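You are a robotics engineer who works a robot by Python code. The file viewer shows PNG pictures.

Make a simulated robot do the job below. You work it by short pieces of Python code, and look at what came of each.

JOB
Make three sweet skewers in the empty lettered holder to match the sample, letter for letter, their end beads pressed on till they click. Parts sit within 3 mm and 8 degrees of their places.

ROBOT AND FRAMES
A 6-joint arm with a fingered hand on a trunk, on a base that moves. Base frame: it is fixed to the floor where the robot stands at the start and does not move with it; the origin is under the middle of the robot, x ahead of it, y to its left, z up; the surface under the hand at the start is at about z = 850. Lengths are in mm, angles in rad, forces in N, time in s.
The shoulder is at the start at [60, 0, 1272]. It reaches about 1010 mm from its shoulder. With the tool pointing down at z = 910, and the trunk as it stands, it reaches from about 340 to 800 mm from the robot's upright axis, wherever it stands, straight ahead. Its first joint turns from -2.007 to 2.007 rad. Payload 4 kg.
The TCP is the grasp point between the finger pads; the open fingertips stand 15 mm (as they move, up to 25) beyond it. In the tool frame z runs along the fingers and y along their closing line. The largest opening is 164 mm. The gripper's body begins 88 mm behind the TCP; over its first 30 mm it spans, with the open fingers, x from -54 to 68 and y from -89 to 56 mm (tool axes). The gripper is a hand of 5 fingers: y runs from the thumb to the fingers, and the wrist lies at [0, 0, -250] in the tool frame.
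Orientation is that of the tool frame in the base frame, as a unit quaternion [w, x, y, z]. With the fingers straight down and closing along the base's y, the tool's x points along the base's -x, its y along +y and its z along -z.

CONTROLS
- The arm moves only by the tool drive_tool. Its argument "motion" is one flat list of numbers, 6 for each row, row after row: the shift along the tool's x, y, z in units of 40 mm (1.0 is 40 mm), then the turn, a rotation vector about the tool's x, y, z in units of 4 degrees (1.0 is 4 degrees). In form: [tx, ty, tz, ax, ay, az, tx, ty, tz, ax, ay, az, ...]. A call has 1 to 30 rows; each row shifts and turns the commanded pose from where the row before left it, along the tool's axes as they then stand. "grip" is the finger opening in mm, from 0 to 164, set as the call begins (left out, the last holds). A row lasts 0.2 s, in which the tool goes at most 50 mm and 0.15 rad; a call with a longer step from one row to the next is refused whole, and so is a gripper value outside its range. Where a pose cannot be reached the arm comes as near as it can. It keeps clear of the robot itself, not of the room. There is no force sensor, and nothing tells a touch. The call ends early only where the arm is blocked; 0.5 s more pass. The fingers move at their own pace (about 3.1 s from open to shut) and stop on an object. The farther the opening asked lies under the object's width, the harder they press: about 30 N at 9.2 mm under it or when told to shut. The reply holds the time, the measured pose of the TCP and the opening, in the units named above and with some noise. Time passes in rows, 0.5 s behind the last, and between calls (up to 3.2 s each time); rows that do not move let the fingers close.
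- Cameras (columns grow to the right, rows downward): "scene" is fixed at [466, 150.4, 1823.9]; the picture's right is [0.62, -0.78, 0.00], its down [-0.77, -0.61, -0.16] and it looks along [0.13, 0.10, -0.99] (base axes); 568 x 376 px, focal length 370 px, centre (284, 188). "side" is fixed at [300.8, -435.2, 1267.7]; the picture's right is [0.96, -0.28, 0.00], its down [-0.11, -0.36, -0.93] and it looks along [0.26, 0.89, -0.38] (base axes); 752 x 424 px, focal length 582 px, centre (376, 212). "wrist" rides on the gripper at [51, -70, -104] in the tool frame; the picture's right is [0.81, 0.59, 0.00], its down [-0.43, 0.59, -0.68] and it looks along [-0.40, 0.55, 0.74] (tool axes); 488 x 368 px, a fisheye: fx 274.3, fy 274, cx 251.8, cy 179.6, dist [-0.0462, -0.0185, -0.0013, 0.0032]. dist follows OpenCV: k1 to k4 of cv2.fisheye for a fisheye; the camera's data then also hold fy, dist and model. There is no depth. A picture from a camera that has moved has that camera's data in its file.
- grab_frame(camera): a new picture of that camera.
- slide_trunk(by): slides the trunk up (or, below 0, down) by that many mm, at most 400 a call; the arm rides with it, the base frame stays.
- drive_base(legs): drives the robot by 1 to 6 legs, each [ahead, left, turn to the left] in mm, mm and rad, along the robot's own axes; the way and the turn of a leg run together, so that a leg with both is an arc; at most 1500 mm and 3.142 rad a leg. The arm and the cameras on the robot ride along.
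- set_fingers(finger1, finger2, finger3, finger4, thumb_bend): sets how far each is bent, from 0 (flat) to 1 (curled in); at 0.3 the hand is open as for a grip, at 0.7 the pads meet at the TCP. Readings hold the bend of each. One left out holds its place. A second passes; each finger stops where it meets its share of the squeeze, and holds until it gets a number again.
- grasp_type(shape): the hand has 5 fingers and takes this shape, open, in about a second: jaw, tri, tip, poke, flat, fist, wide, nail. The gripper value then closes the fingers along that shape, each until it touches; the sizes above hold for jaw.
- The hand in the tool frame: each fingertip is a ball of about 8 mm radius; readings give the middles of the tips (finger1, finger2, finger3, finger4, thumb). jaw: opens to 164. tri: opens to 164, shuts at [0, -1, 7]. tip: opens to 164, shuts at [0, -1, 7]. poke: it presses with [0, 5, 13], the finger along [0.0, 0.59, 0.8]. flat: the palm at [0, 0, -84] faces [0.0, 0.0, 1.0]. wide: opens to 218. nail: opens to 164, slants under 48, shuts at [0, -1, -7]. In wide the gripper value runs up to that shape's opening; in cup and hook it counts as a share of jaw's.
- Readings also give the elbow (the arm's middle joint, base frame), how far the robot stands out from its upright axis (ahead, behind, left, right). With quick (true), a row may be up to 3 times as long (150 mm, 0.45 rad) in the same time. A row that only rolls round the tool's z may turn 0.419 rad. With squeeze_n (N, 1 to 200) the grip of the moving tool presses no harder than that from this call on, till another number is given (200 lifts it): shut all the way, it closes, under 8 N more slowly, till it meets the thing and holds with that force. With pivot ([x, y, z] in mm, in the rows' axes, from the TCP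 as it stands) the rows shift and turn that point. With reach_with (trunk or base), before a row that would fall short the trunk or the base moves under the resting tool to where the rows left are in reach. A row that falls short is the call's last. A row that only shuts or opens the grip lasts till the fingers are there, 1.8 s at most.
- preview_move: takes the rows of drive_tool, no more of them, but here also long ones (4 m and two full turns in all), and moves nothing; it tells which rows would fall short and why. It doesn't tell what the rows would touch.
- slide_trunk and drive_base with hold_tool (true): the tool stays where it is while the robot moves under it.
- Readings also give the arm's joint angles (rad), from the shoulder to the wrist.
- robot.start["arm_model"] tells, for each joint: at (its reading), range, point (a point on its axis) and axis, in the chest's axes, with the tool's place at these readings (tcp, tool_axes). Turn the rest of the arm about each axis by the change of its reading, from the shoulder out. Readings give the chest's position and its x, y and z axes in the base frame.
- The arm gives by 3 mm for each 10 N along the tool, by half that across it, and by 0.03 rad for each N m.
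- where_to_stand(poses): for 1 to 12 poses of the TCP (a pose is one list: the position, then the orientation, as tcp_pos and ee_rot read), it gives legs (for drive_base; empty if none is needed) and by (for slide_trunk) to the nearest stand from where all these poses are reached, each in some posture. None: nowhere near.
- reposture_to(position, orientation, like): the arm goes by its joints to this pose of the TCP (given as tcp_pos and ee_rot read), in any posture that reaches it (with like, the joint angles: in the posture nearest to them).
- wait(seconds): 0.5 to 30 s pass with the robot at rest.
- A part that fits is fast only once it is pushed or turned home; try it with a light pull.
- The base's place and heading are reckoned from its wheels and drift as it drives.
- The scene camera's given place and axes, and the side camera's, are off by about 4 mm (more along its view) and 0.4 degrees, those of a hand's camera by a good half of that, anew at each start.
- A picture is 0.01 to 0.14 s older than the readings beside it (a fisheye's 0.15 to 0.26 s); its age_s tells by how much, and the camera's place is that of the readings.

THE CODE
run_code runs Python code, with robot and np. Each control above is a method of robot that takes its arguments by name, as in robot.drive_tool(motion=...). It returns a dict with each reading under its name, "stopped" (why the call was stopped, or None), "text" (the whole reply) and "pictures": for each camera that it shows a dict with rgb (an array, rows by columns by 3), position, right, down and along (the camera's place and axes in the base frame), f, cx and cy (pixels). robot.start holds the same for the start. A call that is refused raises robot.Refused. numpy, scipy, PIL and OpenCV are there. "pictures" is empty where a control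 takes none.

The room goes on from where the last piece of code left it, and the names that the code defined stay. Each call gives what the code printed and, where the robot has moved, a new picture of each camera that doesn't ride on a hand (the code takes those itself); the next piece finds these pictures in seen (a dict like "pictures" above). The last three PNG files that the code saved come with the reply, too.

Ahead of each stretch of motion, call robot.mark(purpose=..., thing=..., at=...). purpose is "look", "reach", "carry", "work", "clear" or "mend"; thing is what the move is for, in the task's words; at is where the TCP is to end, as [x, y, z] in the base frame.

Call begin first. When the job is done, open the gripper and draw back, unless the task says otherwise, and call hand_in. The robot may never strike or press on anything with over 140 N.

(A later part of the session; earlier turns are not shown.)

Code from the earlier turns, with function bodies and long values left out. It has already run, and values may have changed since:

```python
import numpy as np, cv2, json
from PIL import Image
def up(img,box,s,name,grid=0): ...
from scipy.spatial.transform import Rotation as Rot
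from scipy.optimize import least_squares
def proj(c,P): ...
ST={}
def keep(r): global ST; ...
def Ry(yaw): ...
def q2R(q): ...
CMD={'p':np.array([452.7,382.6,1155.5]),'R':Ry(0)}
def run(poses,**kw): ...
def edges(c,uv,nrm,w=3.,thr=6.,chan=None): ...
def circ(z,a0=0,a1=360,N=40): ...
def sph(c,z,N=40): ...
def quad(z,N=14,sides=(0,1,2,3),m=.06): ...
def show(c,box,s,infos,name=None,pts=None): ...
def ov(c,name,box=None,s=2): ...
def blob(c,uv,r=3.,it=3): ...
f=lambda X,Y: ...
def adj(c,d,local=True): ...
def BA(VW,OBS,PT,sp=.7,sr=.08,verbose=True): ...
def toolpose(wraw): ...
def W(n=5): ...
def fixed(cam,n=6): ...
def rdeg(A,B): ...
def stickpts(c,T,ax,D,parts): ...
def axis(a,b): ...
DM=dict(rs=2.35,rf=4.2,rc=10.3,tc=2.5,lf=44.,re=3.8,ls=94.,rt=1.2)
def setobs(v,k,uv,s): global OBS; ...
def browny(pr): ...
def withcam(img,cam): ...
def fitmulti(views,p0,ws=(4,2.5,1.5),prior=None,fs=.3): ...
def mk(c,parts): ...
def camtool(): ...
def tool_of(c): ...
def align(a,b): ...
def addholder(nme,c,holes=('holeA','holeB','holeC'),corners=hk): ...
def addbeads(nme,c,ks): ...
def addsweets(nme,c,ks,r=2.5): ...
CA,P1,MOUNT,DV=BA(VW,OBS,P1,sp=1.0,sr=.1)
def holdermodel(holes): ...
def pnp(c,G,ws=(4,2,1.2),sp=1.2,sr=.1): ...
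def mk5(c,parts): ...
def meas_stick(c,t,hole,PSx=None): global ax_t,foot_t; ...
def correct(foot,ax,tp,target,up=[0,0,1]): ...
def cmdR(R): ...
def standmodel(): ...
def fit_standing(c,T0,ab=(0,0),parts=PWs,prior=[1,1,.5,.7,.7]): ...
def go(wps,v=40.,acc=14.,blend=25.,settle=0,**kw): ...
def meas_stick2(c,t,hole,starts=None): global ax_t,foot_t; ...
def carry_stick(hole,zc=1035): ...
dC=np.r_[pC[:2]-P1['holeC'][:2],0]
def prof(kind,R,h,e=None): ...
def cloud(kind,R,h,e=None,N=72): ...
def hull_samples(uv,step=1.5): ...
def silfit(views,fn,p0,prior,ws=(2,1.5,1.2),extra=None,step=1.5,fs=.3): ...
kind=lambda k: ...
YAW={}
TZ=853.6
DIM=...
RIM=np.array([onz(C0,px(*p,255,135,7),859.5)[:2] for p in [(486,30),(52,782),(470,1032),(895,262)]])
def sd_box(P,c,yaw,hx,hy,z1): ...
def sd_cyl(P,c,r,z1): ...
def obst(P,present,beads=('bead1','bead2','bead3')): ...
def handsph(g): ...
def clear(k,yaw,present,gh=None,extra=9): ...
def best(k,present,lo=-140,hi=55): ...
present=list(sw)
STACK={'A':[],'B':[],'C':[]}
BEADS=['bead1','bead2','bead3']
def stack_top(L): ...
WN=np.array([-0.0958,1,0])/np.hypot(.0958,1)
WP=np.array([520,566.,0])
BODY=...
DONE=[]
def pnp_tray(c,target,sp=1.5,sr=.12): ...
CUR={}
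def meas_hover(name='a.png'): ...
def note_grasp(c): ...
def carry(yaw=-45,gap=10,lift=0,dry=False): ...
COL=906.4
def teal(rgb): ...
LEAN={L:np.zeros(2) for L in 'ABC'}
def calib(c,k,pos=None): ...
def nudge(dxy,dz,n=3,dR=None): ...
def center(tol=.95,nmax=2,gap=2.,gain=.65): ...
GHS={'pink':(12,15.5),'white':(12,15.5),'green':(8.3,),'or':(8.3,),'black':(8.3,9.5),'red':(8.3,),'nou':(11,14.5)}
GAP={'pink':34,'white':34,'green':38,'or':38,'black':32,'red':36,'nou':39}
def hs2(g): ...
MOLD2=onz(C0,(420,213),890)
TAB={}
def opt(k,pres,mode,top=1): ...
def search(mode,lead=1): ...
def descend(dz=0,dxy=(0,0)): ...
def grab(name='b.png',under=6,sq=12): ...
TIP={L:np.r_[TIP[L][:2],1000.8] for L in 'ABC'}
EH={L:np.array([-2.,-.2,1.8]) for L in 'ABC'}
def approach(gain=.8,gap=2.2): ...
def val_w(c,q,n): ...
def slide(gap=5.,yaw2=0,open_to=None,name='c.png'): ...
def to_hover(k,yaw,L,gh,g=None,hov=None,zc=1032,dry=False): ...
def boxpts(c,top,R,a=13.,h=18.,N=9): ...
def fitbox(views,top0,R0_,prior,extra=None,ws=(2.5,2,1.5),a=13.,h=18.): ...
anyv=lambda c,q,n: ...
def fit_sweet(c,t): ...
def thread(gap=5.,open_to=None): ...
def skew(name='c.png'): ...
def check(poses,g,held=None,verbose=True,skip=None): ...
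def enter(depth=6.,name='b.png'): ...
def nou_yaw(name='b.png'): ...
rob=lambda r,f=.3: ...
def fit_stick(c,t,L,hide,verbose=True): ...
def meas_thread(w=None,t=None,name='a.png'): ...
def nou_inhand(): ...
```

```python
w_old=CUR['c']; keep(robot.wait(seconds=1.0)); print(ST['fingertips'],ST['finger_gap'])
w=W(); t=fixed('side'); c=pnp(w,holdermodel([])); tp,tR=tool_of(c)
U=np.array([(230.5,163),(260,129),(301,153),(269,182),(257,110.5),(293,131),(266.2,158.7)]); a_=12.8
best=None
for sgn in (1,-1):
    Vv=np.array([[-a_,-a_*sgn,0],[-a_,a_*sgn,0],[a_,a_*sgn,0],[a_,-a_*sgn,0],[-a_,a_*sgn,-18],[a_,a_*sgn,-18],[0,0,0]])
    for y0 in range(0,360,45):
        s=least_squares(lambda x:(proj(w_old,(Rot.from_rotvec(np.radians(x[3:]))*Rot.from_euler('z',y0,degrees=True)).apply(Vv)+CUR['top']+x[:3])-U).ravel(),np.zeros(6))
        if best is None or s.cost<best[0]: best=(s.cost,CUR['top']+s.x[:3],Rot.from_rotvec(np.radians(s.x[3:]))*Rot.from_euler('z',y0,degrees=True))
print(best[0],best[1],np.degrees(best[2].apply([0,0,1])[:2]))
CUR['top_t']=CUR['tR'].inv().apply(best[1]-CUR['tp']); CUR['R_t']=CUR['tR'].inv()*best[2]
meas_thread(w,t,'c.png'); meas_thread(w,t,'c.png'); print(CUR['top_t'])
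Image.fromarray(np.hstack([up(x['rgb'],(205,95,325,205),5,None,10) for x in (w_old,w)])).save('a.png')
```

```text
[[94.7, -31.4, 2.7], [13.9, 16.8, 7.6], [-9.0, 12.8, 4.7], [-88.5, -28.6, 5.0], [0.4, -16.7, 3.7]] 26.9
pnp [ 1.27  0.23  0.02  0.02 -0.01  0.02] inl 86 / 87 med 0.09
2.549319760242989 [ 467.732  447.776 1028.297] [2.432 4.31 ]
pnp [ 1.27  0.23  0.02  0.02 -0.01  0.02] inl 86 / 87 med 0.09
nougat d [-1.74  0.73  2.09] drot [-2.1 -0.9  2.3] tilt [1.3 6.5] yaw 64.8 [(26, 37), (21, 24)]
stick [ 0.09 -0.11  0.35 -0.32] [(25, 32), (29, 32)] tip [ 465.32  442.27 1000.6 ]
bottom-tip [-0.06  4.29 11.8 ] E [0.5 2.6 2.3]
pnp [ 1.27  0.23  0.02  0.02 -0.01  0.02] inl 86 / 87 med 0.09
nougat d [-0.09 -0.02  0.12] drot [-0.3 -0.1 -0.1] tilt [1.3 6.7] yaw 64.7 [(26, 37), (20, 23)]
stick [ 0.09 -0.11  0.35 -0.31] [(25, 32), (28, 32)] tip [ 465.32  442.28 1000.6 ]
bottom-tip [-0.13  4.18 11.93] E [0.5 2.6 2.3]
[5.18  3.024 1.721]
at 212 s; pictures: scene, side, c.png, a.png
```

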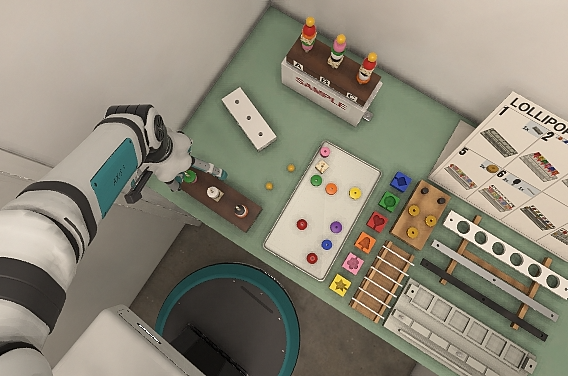

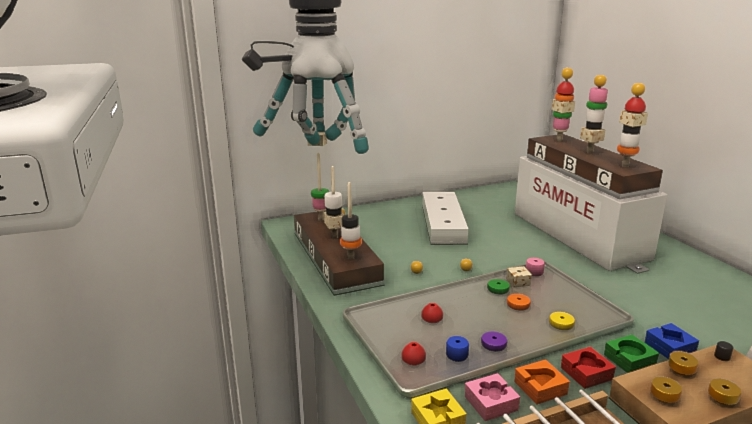

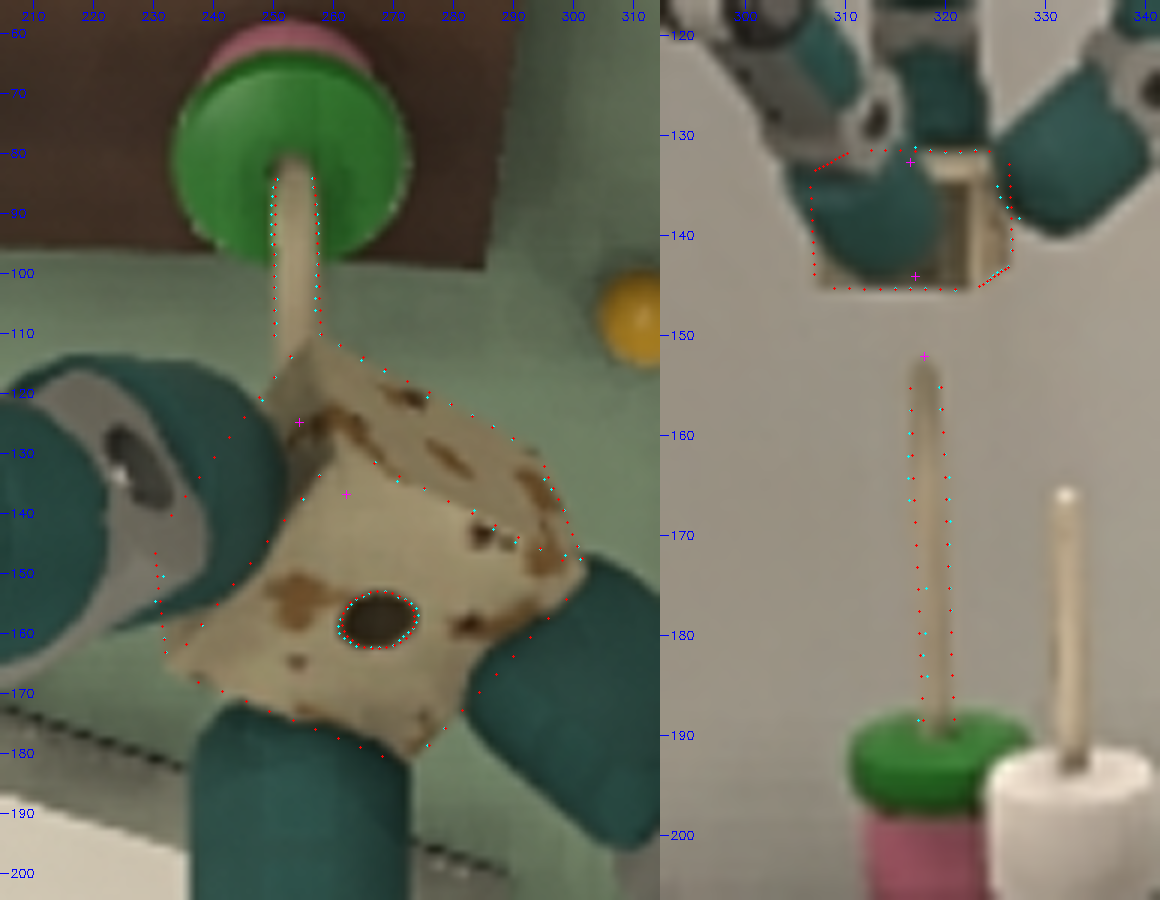

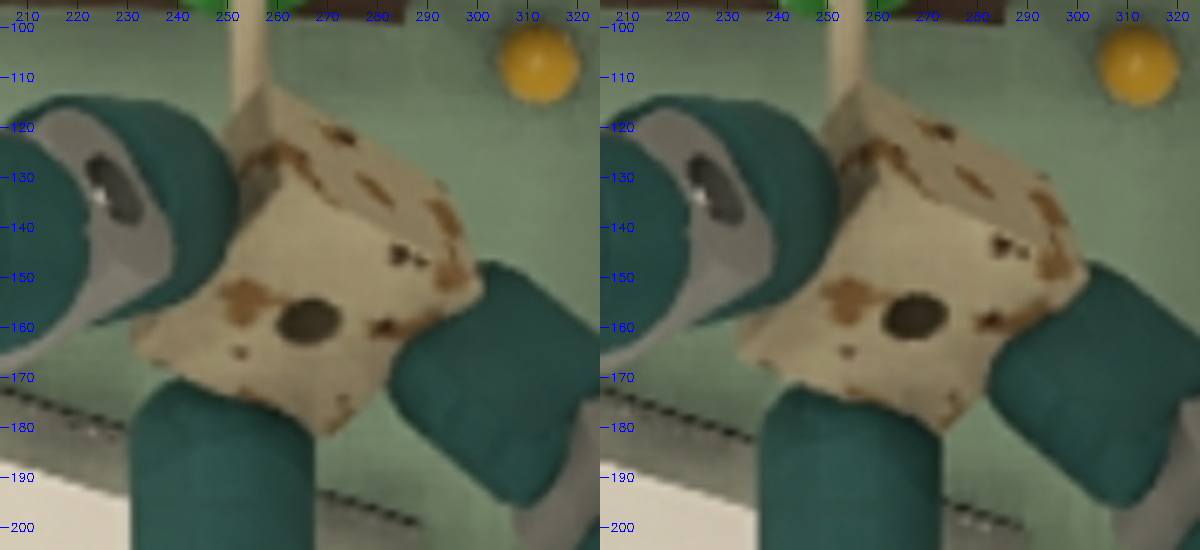

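```python
def level_to(gap=3.,k=1.):
    dR=Rot.from_rotvec(k*align(CUR['ax'],[0,0,1]).as_rotvec()); arm=CUR['tp']-CUR['bot']; dv=CUR['tip']+[0,0,gap]-CUR['bot']; p0,Ra=CMD['p'].copy(),CMD['R']
    ps=[]
    for a_,b_ in((.4,.25),(.8,.6),(1,.9),(1,1),(1,1),(1,1)):
        Q=Rot.from_rotvec(dR.as_rotvec()*a_); ps.append((p0+np.r_[dv[:2]*a_,dv[2]*b_]+Q.apply(arm)-arm,Q*Ra))
    check(ps,30); run(ps); meas_thread(name='a.png')
level_to(3.5); print(ST['fingertips'],CUR['top_t'])
```

```text
clear {'stickA': 10}
rows 6 t 213.5 tcp [467.8, 434.7, 1022.5] err [1.47  1.049 1.66 ] rot err [-0.267  0.031 -0.122] gap 24.8 stopped None
pnp [ 0.55  0.1  -1.05  0.02 -0.02  0.02] inl 83 / 87 med 0.09
nougat d [-2.29 -1.74  0.07] drot [ 3.4 -0.9 -0.8] tilt [-1.  -3.2] yaw 64.0 [(22, 35), (18, 28)]
stick [ 0.11 -0.06  0.29 -0.44] [(30, 32), (29, 32)] tip [ 465.21  442.08 1000.6 ]
bottom-tip [-3.15 -0.47  3.41] E [-0.8  2.7  2.1]
[[94.7, -31.4, 2.7], [9.7, 14.9, 5.6], [-8.4, 14.2, 5.0], [-88.5, -28.6, 5.0], [0.2, -18.4, 6.3]] [5.566 0.196 1.388]
at 214 s; pictures: scene, side, a.png
```

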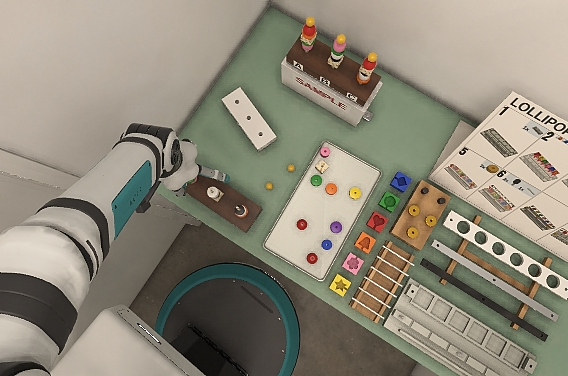

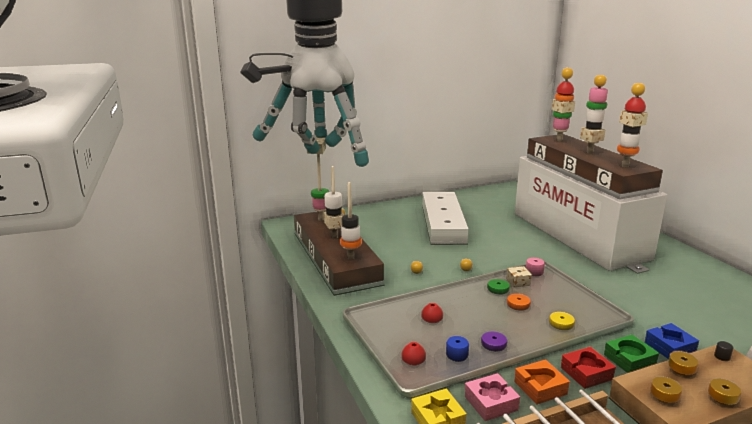

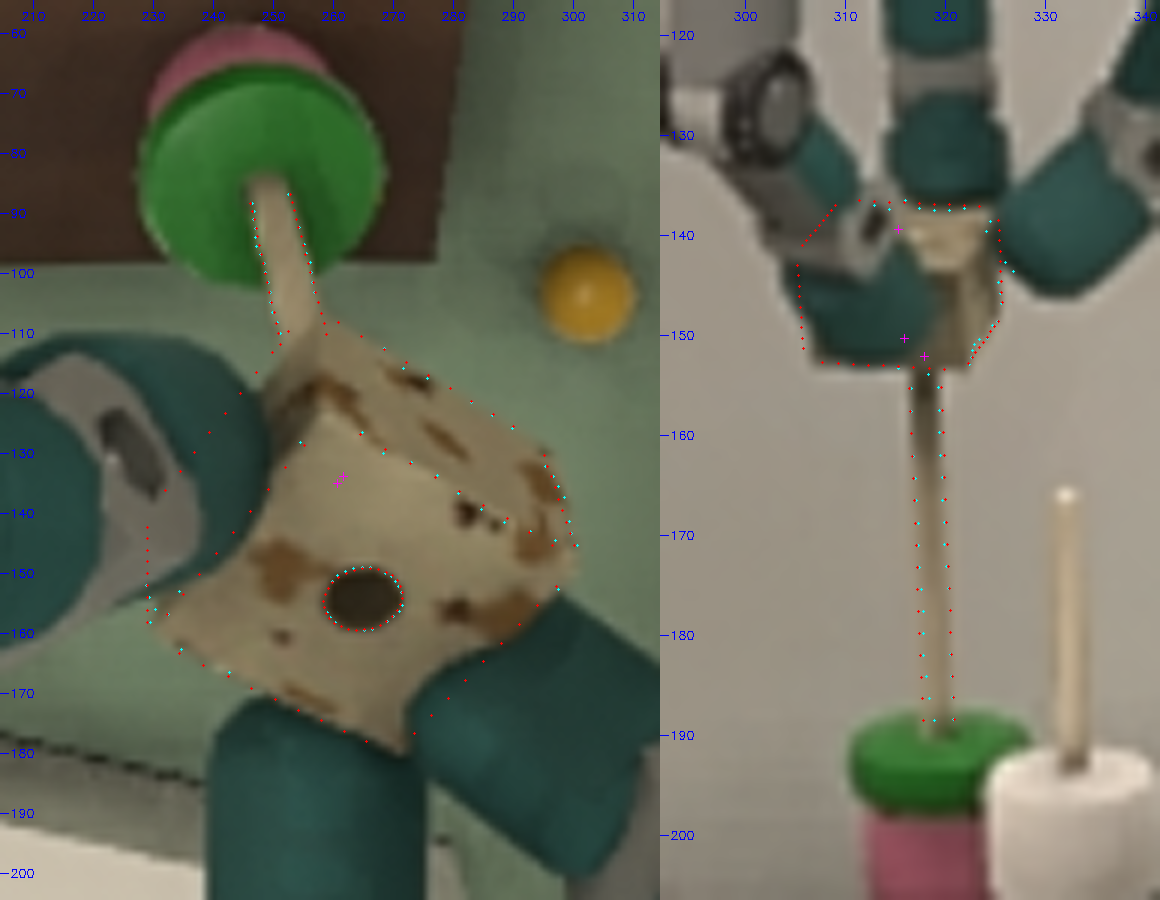

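```python
meas_thread(name='a.png')
level_to(2.8,k=.6); print(ST['fingertips'],CUR['top_t'])
```

```text
pnp [ 0.53  0.09 -1.02  0.02 -0.02  0.02] inl 83 / 88 med 0.08
nougat d [-0.03 -0.03  0.06] drot [ 1.6 -0.8  0.1] tilt [-1.8 -4.8] yaw 64.1 [(20, 38), (14, 26)]
stick [ 0.11 -0.06  0.29 -0.44] [(30, 32), (29, 32)] tip [ 465.22  442.09 1000.6 ]
bottom-tip [-2.92  0.    3.47] E [-0.8  2.7  2.1]
clear {'stickA': 10}
rows 6 t 215.0 tcp [470.0, 435.6, 1021.8] err [0.39  0.999 1.434] rot err [-0.158  0.354 -0.137] gap 24.0 stopped None
pnp [ 1.26 -0.09 -0.44  0.03  0.02 -0.03] inl 86 / 88 med 0.08
nougat d [-0.9   0.32 -0.76] drot [-0.2  0.3  3.3] tilt [-0.1 -1.7] yaw 67.4 [(22, 39), (13, 24)]
stick [ 0.12 -0.15  0.27 -0.26] [(25, 32), (32, 32)] tip [ 465.19  442.34 1000.6 ]
bottom-tip [-0.58  0.47  2.07] E [-0.3  3.2  2.1]
[[103.5, -34.5, -3.2], [10.9, 14.9, 6.4], [-10.2, 12.7, 5.1], [-99.7, -32.2, -1.1], [0.3, -19.7, 6.0]] [ 6.386 -0.299  2.106]
at 215 s; pictures: scene, side, a.png
```

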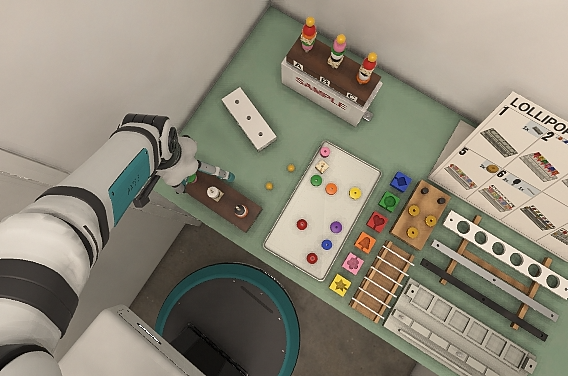

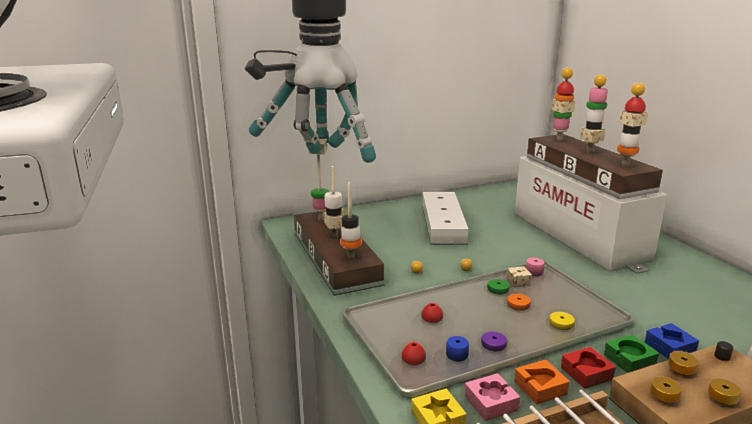

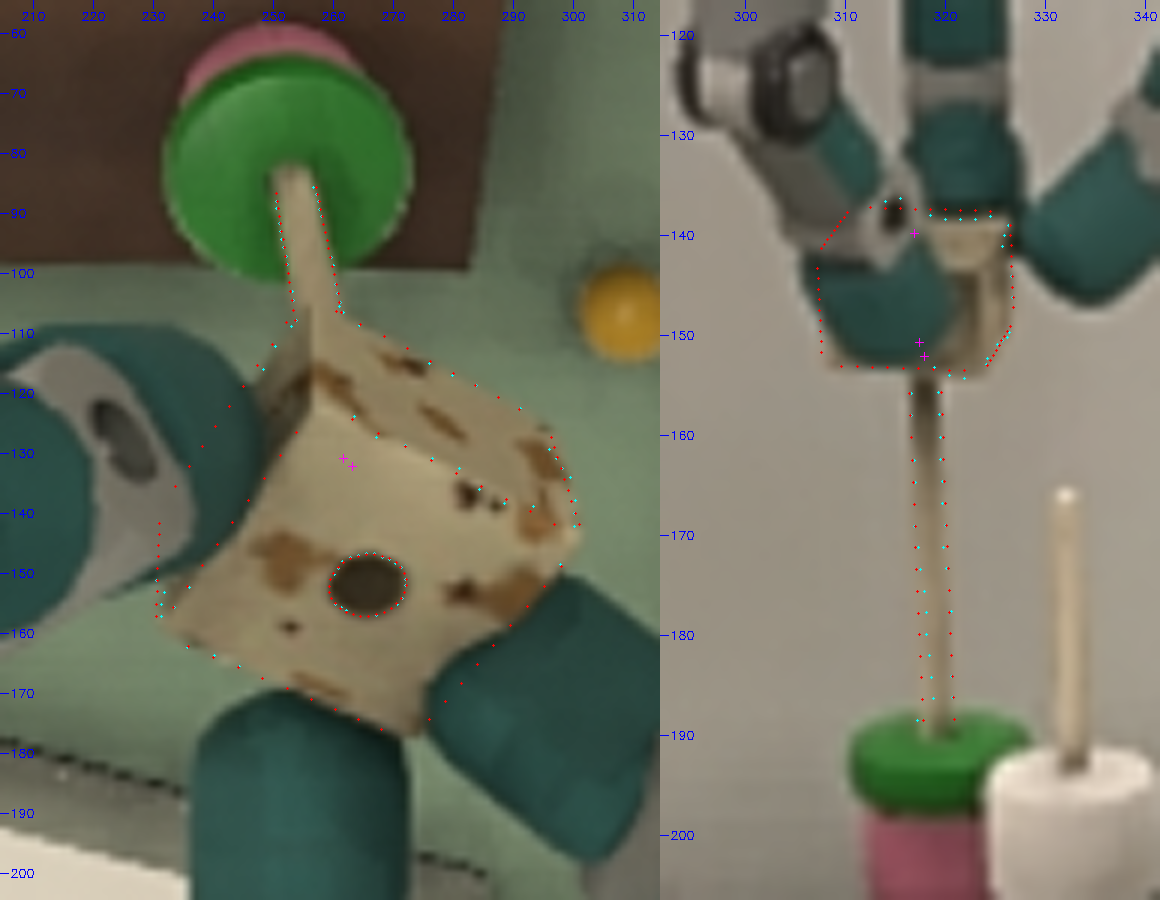

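```python
o=CUR['off']; p0=CMD['p'].copy(); b0=CUR['bot'][2]; z0=CUR['top_t'][2]
run([(p0+[.6,-.3,-z],CMD['R']) for z in (2,4.5,7.5,10,10,10)])
meas_thread(name='b.png'); print(ST['fingertips'],CUR['top_t'],'lost',CUR['bot'][2]-b0+10)
```

```text
rows 6 t 216.3 tcp [471.7, 435.7, 1010.1] err [ 1.49   1.399 -0.266] rot err [-0.158  0.354 -0.137] gap 23.7 stopped None
pnp [0.93 0.38 0.33 0.01 0.   0.01] inl 84 / 84 med 0.07
nougat d [ 0.16 -0.13 -0.72] drot [ 2.1 -0.9 -1. ] tilt [-1.  -3.9] yaw 66.4 [(27, 35), (13, 26)]
stick [ 0.06 -0.06  0.19 -0.38] [(27, 32), (31, 32)] tip [ 464.98  442.19 1000.6 ]
bottom-tip [ 0.24  0.48 -9.57] E [-0.8  2.8  1.1]
[[103.5, -34.5, -3.2], [10.9, 14.9, 6.4], [-10.2, 12.7, 5.1], [-100.7, -33.4, -1.5], [0.8, -19.9, 7.4]] [ 6.147 -0.312  2.819] lost -1.6495556709311359
at 216 s; pictures: scene, side, b.png
```

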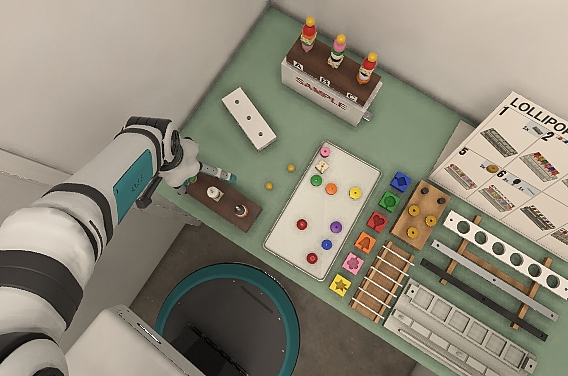

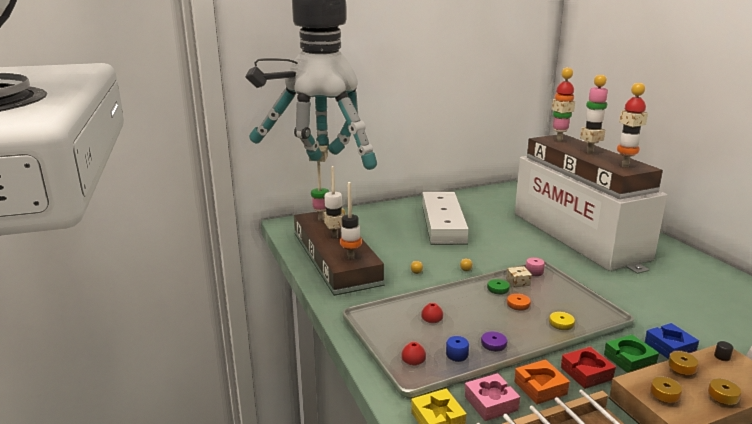

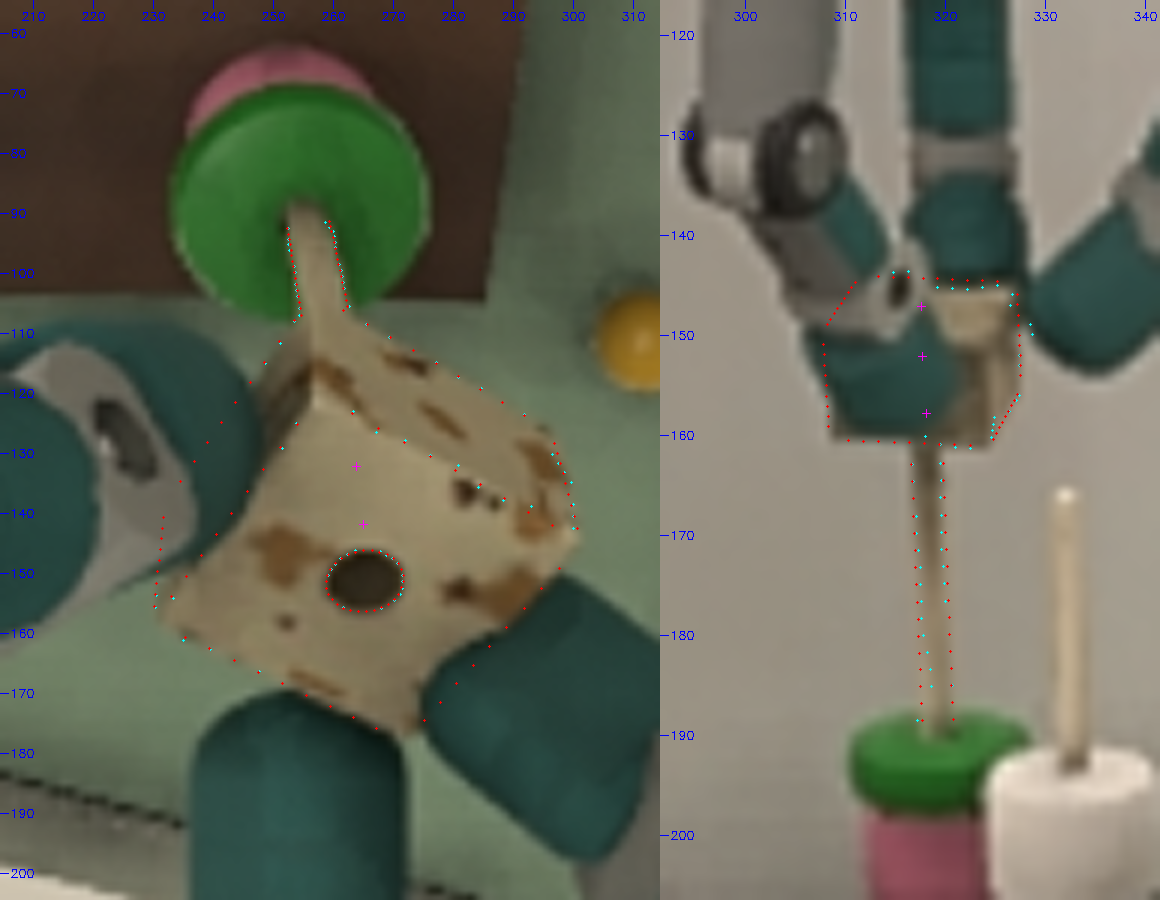

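```python
if slide(gap=4,yaw2=95-CUR['nyaw'],open_to=38):
    c=pnp(CUR['wrel'],holdermodel([]))
    p,(top,R_),I=fitbox([(c,val_w)],np.r_[P1['holeA'][:2],stack_top('A')],Rot.from_euler('z',5,degrees=True),[.7,.7,1,1,1,6],a=12.8,ws=(4,3,2,1.5)); print('on A',p.round(2),I[0]['n'],I[0]['N']); show(c,(190,90,330,210),5,I,'b.png')
    print(opt('or1',present,1,5)); print(opt('green1',present,1,3))
```

```text
clear {'stickA': 6, 'stickB': 13}
rows 7 t 218.0 tcp [472.2, 438.1, 960.8] err [0.603 0.16  0.994] rot err [-0.246  0.013 -0.21 ] gap 24.4 stopped None
rows 2 t 219.7 tcp [472.2, 438.1, 961.0] err [0.603 0.16  1.194] rot err [-0.134 -0.003 -0.325] gap 38.6 stopped None
pnp [-0.23  0.55  0.14  0.   -0.02  0.03] inl 46 / 49 med 0.09
on A [ 0.84 -0.12  0.46  0.24 -0.31 -1.96] 42 56
[(np.float64(1.3063821584148505), np.float64(3.0), 8.3, array([1.1, 9.4, 2.6])), (np.float64(1.2469425891270776), np.float64(6.0), 8.3, array([2.5, 9.5, 1.6])), (np.float64(0.5548530937778542), np.float64(9.0), 8.3, array([3.5, 9.7, 0.9])), (np.float64(0.18655410889557317), np.float64(12.0), 8.3, array([2.1, 8.1, 0.5])), (np.float64(0.03604762123494387), np.float64(0.0), 8.3, array([-0.2,  9.4,  4.1]))]
[(np.float64(-1.5334746709142797), np.float64(69.0), 8.3, array([-1.3, 12. , 12. ])), (np.float64(-2.045553240483988), np.float64(66.0), 8.3, array([-1.9, 12. , 12. ])), (np.float64(-2.4179300380740045), np.float64(-72.0), 8.3, array([-2.8,  7.6,  7.3]))]
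at 220 s; pictures: scene, side, c.png, b.png
```

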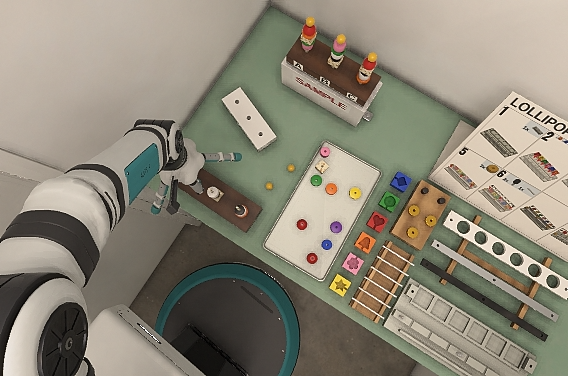

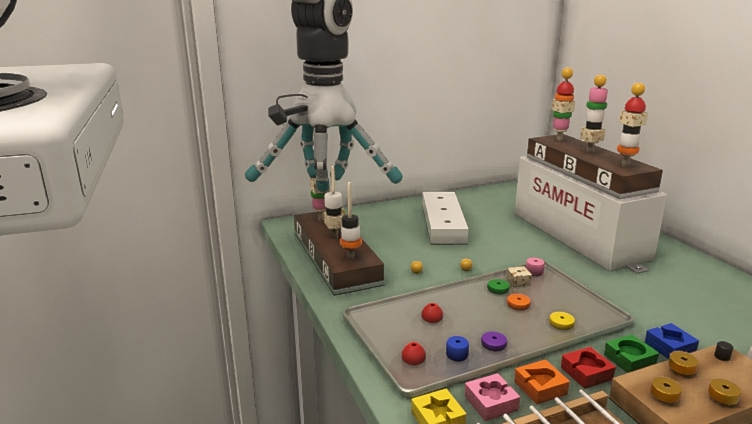

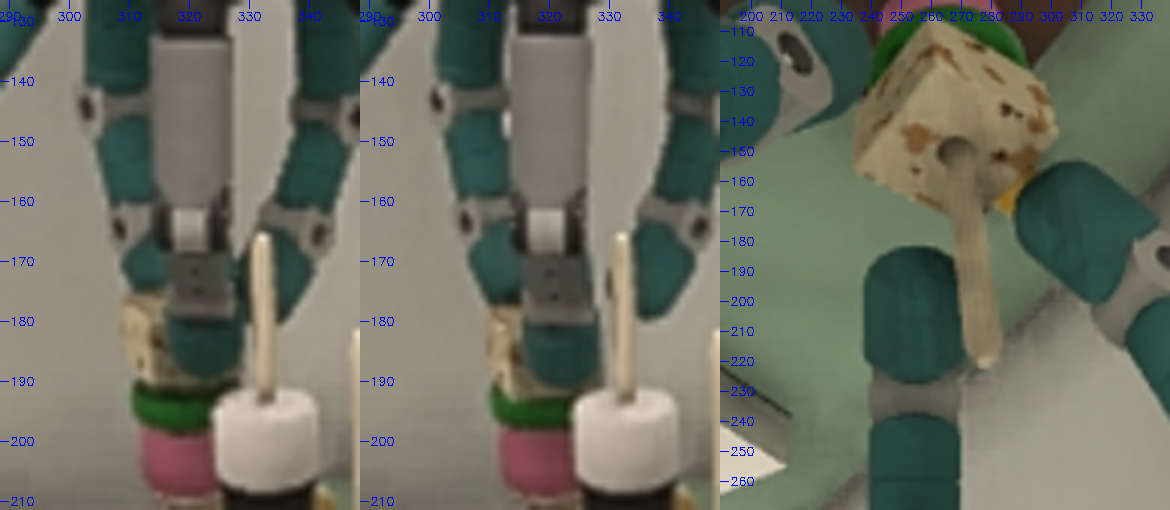

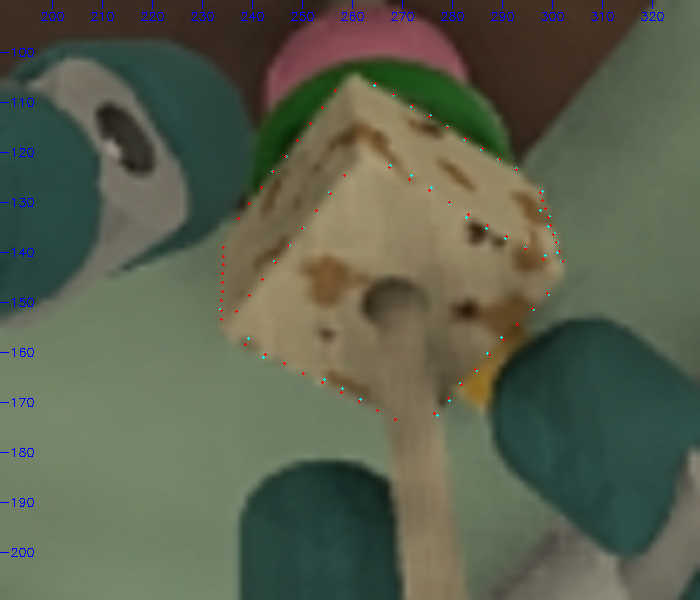

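```python
_ob=obst
def obst(P,present,beads=None):
    o=_ob(P,present,BEADS if beads is None else beads)
    for i in range(4):
        A,B=RIM[i],RIM[(i+1)%4]; d=B-A; n=np.array([-d[1],d[0]])/np.linalg.norm(d); n*=np.sign(n@(RIM.mean(0)-A))
        o['rim%d'%i]=sd_box(P,(A+B)/2-(1.0 if i==0 else 0)*n,np.degrees(np.arctan2(d[1],d[0])),np.linalg.norm(d)/2,1.6 if i==0 else 2.4,859.6)
    return o
GHS.update(green=(8.8,),red=(8.8,),pink=(12,15.5),nou=(10,13)); GHS['or']=(8.8,)
def mktab():
    for k in present:
        kd=kind(k)
        if kd not in GHS: continue
        ys=np.arange(-150,76,2.) if kd!='nou' else [y for y in YAW[k]+90*np.arange(-3,3) if -195<y<88]
        L=[]
        for gh in GHS[kd]:
            for y in ys:
                tp=np.r_[P1[k][:2],TZ+gh+7]+(Ry(y).apply([0,2.5,0]) if kd=='nou' else 0); e=[]
                S,O,O2=hs2(GAP[kd]); S=np.vstack([S,hs2(2*DIM[kd][0])[0],BODY[4:5]])
                for X in (S,O,O2):
                    Pw=Ry(y).apply(X[:,:3])+tp; o=obst(Pw,[j for j in present if j!=k]); o['block']=sd_box(Pw,MOLD2,6,80,42,900)
                    e.append({j:float((v-X[:,3]).min()) for j,v in o.items() if (v-X[:,3]).min()<12})
                L.append((y,gh,e))
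        TAB[k]=L
mktab()
c_,seq=search(1)
for L,k,o in seq: print(L,k,round(o[1]),o[2],o[3],[[(j,round(v,1)) for j,v in d_.items() if v<4] for y,gh,e in TAB[k] if y==o[1] and gh==o[2] for d_ in e])
```

```text
A or1 6 8.8 [ 2.5 10.3  3.4] [[('nou1', 3.9), ('green1', 2.5)], [], [('rim3', 3.4)]]
A red1 -60 8.8 [12.  10.3  5. ] [[], [], []]
B green1 10 8.8 [ 2.3 10.4  2.6] [[('nou1', 2.3), ('or1', -5.1), ('rim0', 3.8)], [('red1', 0.5)], [('red1', 1.4), ('rim3', 2.6)]]
B pink1 -104 15.5 [ 2.5 12.  12. ] [[('nou1', 2.7), ('rim3', 2.5)], [], [('or1', 1.8)]]
C nou1 -95 10 [12 12 12] [[('pink1', -13.6), ('green1', -5.8)], [], []]
C red2 34 8.8 [ 4.4 12.   5.3] [[], [], []]
at 220 s; pictures: none, as the robot has not moved
```

```python
if to_hover('or1',6,'A',8.3): meas_hover()
_=skew()
```

```text
clear {'stickA': -5, 'stickB': 12, 'stickC': 21}
f 1.0 rows 18
at 220 s; pictures: c.png
```

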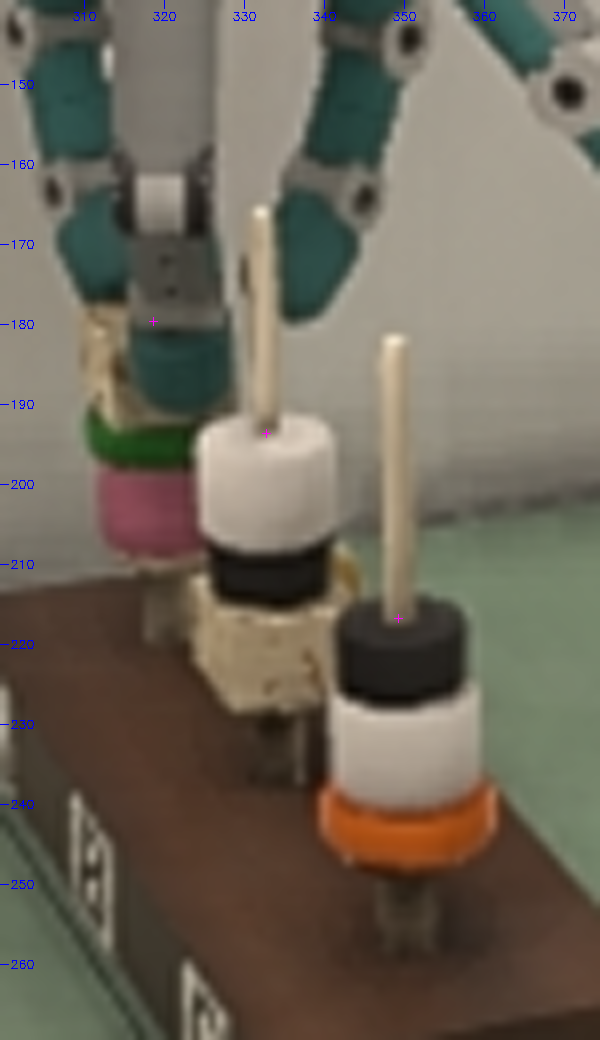

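```python
import inspect
def check(poses,g,held=None,verbose=True,skip=None):
    S,O=handsph(g); X=np.vstack([S,O,BODY]+([np.array([[0,0,7,held]])] if held else [])); res={}
    pp=[(CMD['p'],CMD['R'])]+list(poses)
    for (p0,Ra),(p1,Rb) in zip(pp[:-1],pp[1:]):
        for t in(.25,.5,.75,1):
            R=Rot.from_rotvec((Rb*Ra.inv()).as_rotvec()*t)*Ra; p=p0+(p1-p0)*t; P=R.apply(X[:,:3])+p; o={}
            for L in 'ABC':
                h=P1['hole'+L]; d=sd_cyl(P,h,4,1002)
                if L in DONE: d=np.minimum(d,sd_cyl(P,h,10,1010))
                if STACK[L]: d=np.minimum(d,sd_cyl(P,h,18,stack_top(L)))
                dist=np.linalg.norm(p[:2]-h[:2])
                if dist<11 or(held and L==CUR.get('L') and dist<30 and p[2]>1020): d=np.where(np.linalg.norm(P[:,:2]-h[:2],axis=1)<50,99,d)
                o['stick'+L]=d
            o['holder']=sd_box(P,P1['holeB'],5,38,111,886); o['stand']=sd_box(P,np.array([683,441]),-16,31,86,879)
            o['sample']=sd_box(P,np.array([884,326]),6,52,122,1110); o['wall']=-(P-WP)@WN
            for j,v in o.items(): res[j]=min(res.get(j,999),(v-X[:,3]).min())
    m=min(res.values())
    if verbose: print('clear',{k:round(float(v)) for k,v in res.items() if v<25})
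    return m
if to_hover('or1',6,'A',8.3): meas_hover()
_=skew()
```

```text
clear {'stickA': 11, 'stickB': 12, 'stickC': 14}
f 0.5 rows 16
rows 18 t 223.7 tcp [670.7, 152.8, 892.9] err [ 0.2   -0.371  1.3  ] rot err [-0.422  0.225 -0.02 ] gap 38.7 stopped None
pnp_tray [-1.19 -1.91  1.36  0.   -0.02  0.01] {'pink1': [-0.1, 0.1], 'or1': [-0.2, -0.2], 'yellow': [0.2, 0.1]}
target seen [-0.03  0.15  0.  ] tp-tgt [-0.9  -1.83 23.74] E [-0.4 -2.1  1. ] rot [-0.2   0.02 -0.34]
at 224 s; pictures: scene, side, a.png, c.png
```

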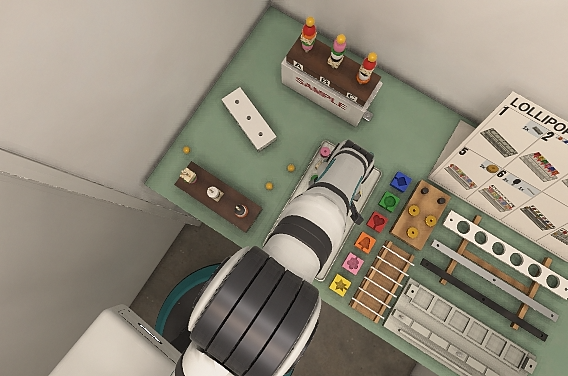

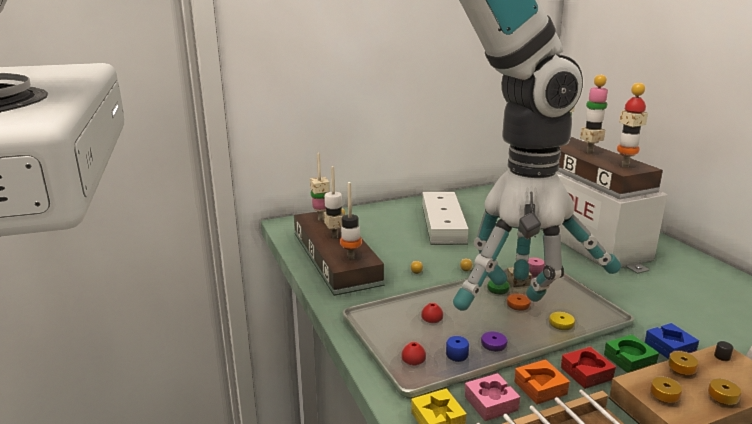

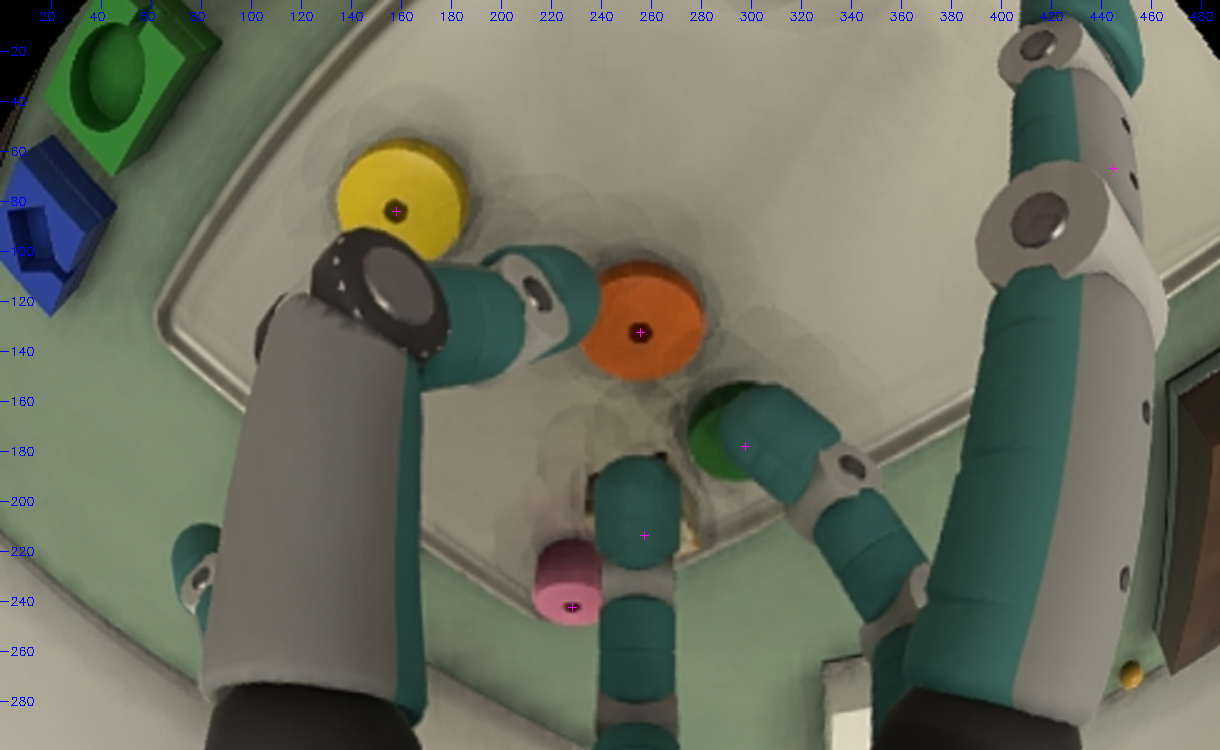

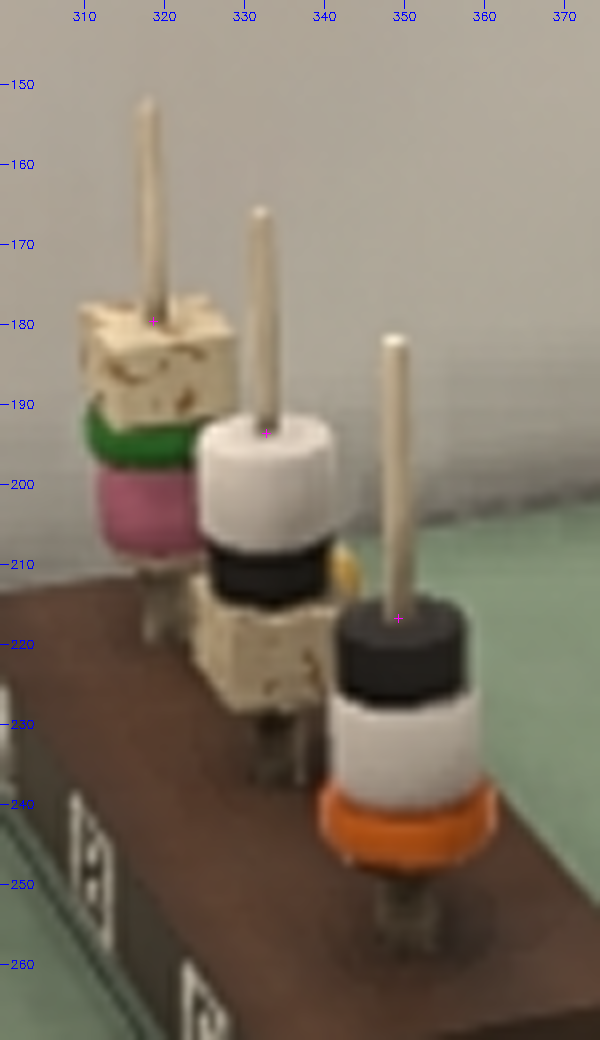

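```python
EH['A']=np.array([-1.5,1.8,2.2])
descend(dz=-.4,dxy=(0,-.8)); grab()
if ST['finger_gap']>25 and CUR['top_t'][2]<6.8 and carry(gap=9,lift=34): meas_thread(name='c.png')
```

```text
rows 4 t 224.8 tcp [670.7, 153.2, 870.3] err [0.053 1.536 2.837] rot err [-0.272  0.148  0.094] gap 38.9 stopped None
rows 3 t 226.5 tcp [670.8, 153.2, 869.8] err [0.153 1.536 2.337] rot err [-0.374 -0.087  0.093] gap 30.6 stopped None
[[99.1, -32.1, 1.3], [11.6, 16.9, 5.8], [-12.0, 16.4, 4.5], [-95.5, -30.9, 2.8], [0.0, -20.6, 5.4]]
pnp_tray [ 0.09 -1.77  0.16  0.   -0.02  0.05] {'green1': [-1.3, 0.5], 'or1': [0.5, -0.5]}
in hand [-2.16  2.18  5.26]
ball centre over tray 8.0 moved [0.4 0.1 0. ]
clear {'stickA': 23, 'stickB': 18, 'stickC': 17}
f 0.35 rows 18
rows 20 t 230.7 tcp [463.7, 440.3, 1022.6] err [ 0.306 -0.094  0.159] rot err [-0.542  0.188  0.07 ] gap 29.8 stopped None
pnp [ 1.75  0.26 -0.24  0.02 -0.   -0.01] inl 84 / 86 med 0.08
sweet d [-0.27  0.    0.37] drot [-0.1  0.6 -0. ] tilt [0.6 0.3] hole r 2.84 [(61, 67), (23, 25)]
stick [ 0.02  0.07  0.18 -0.23] [(28, 32), (19, 32)] tip [ 464.92  442.62 1000.6 ]
bottom-tip [-0.38 -1.24  8.65] E [-1.6  1.1  1.5]
at 231 s; pictures: scene, side, b.png, c.png
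```

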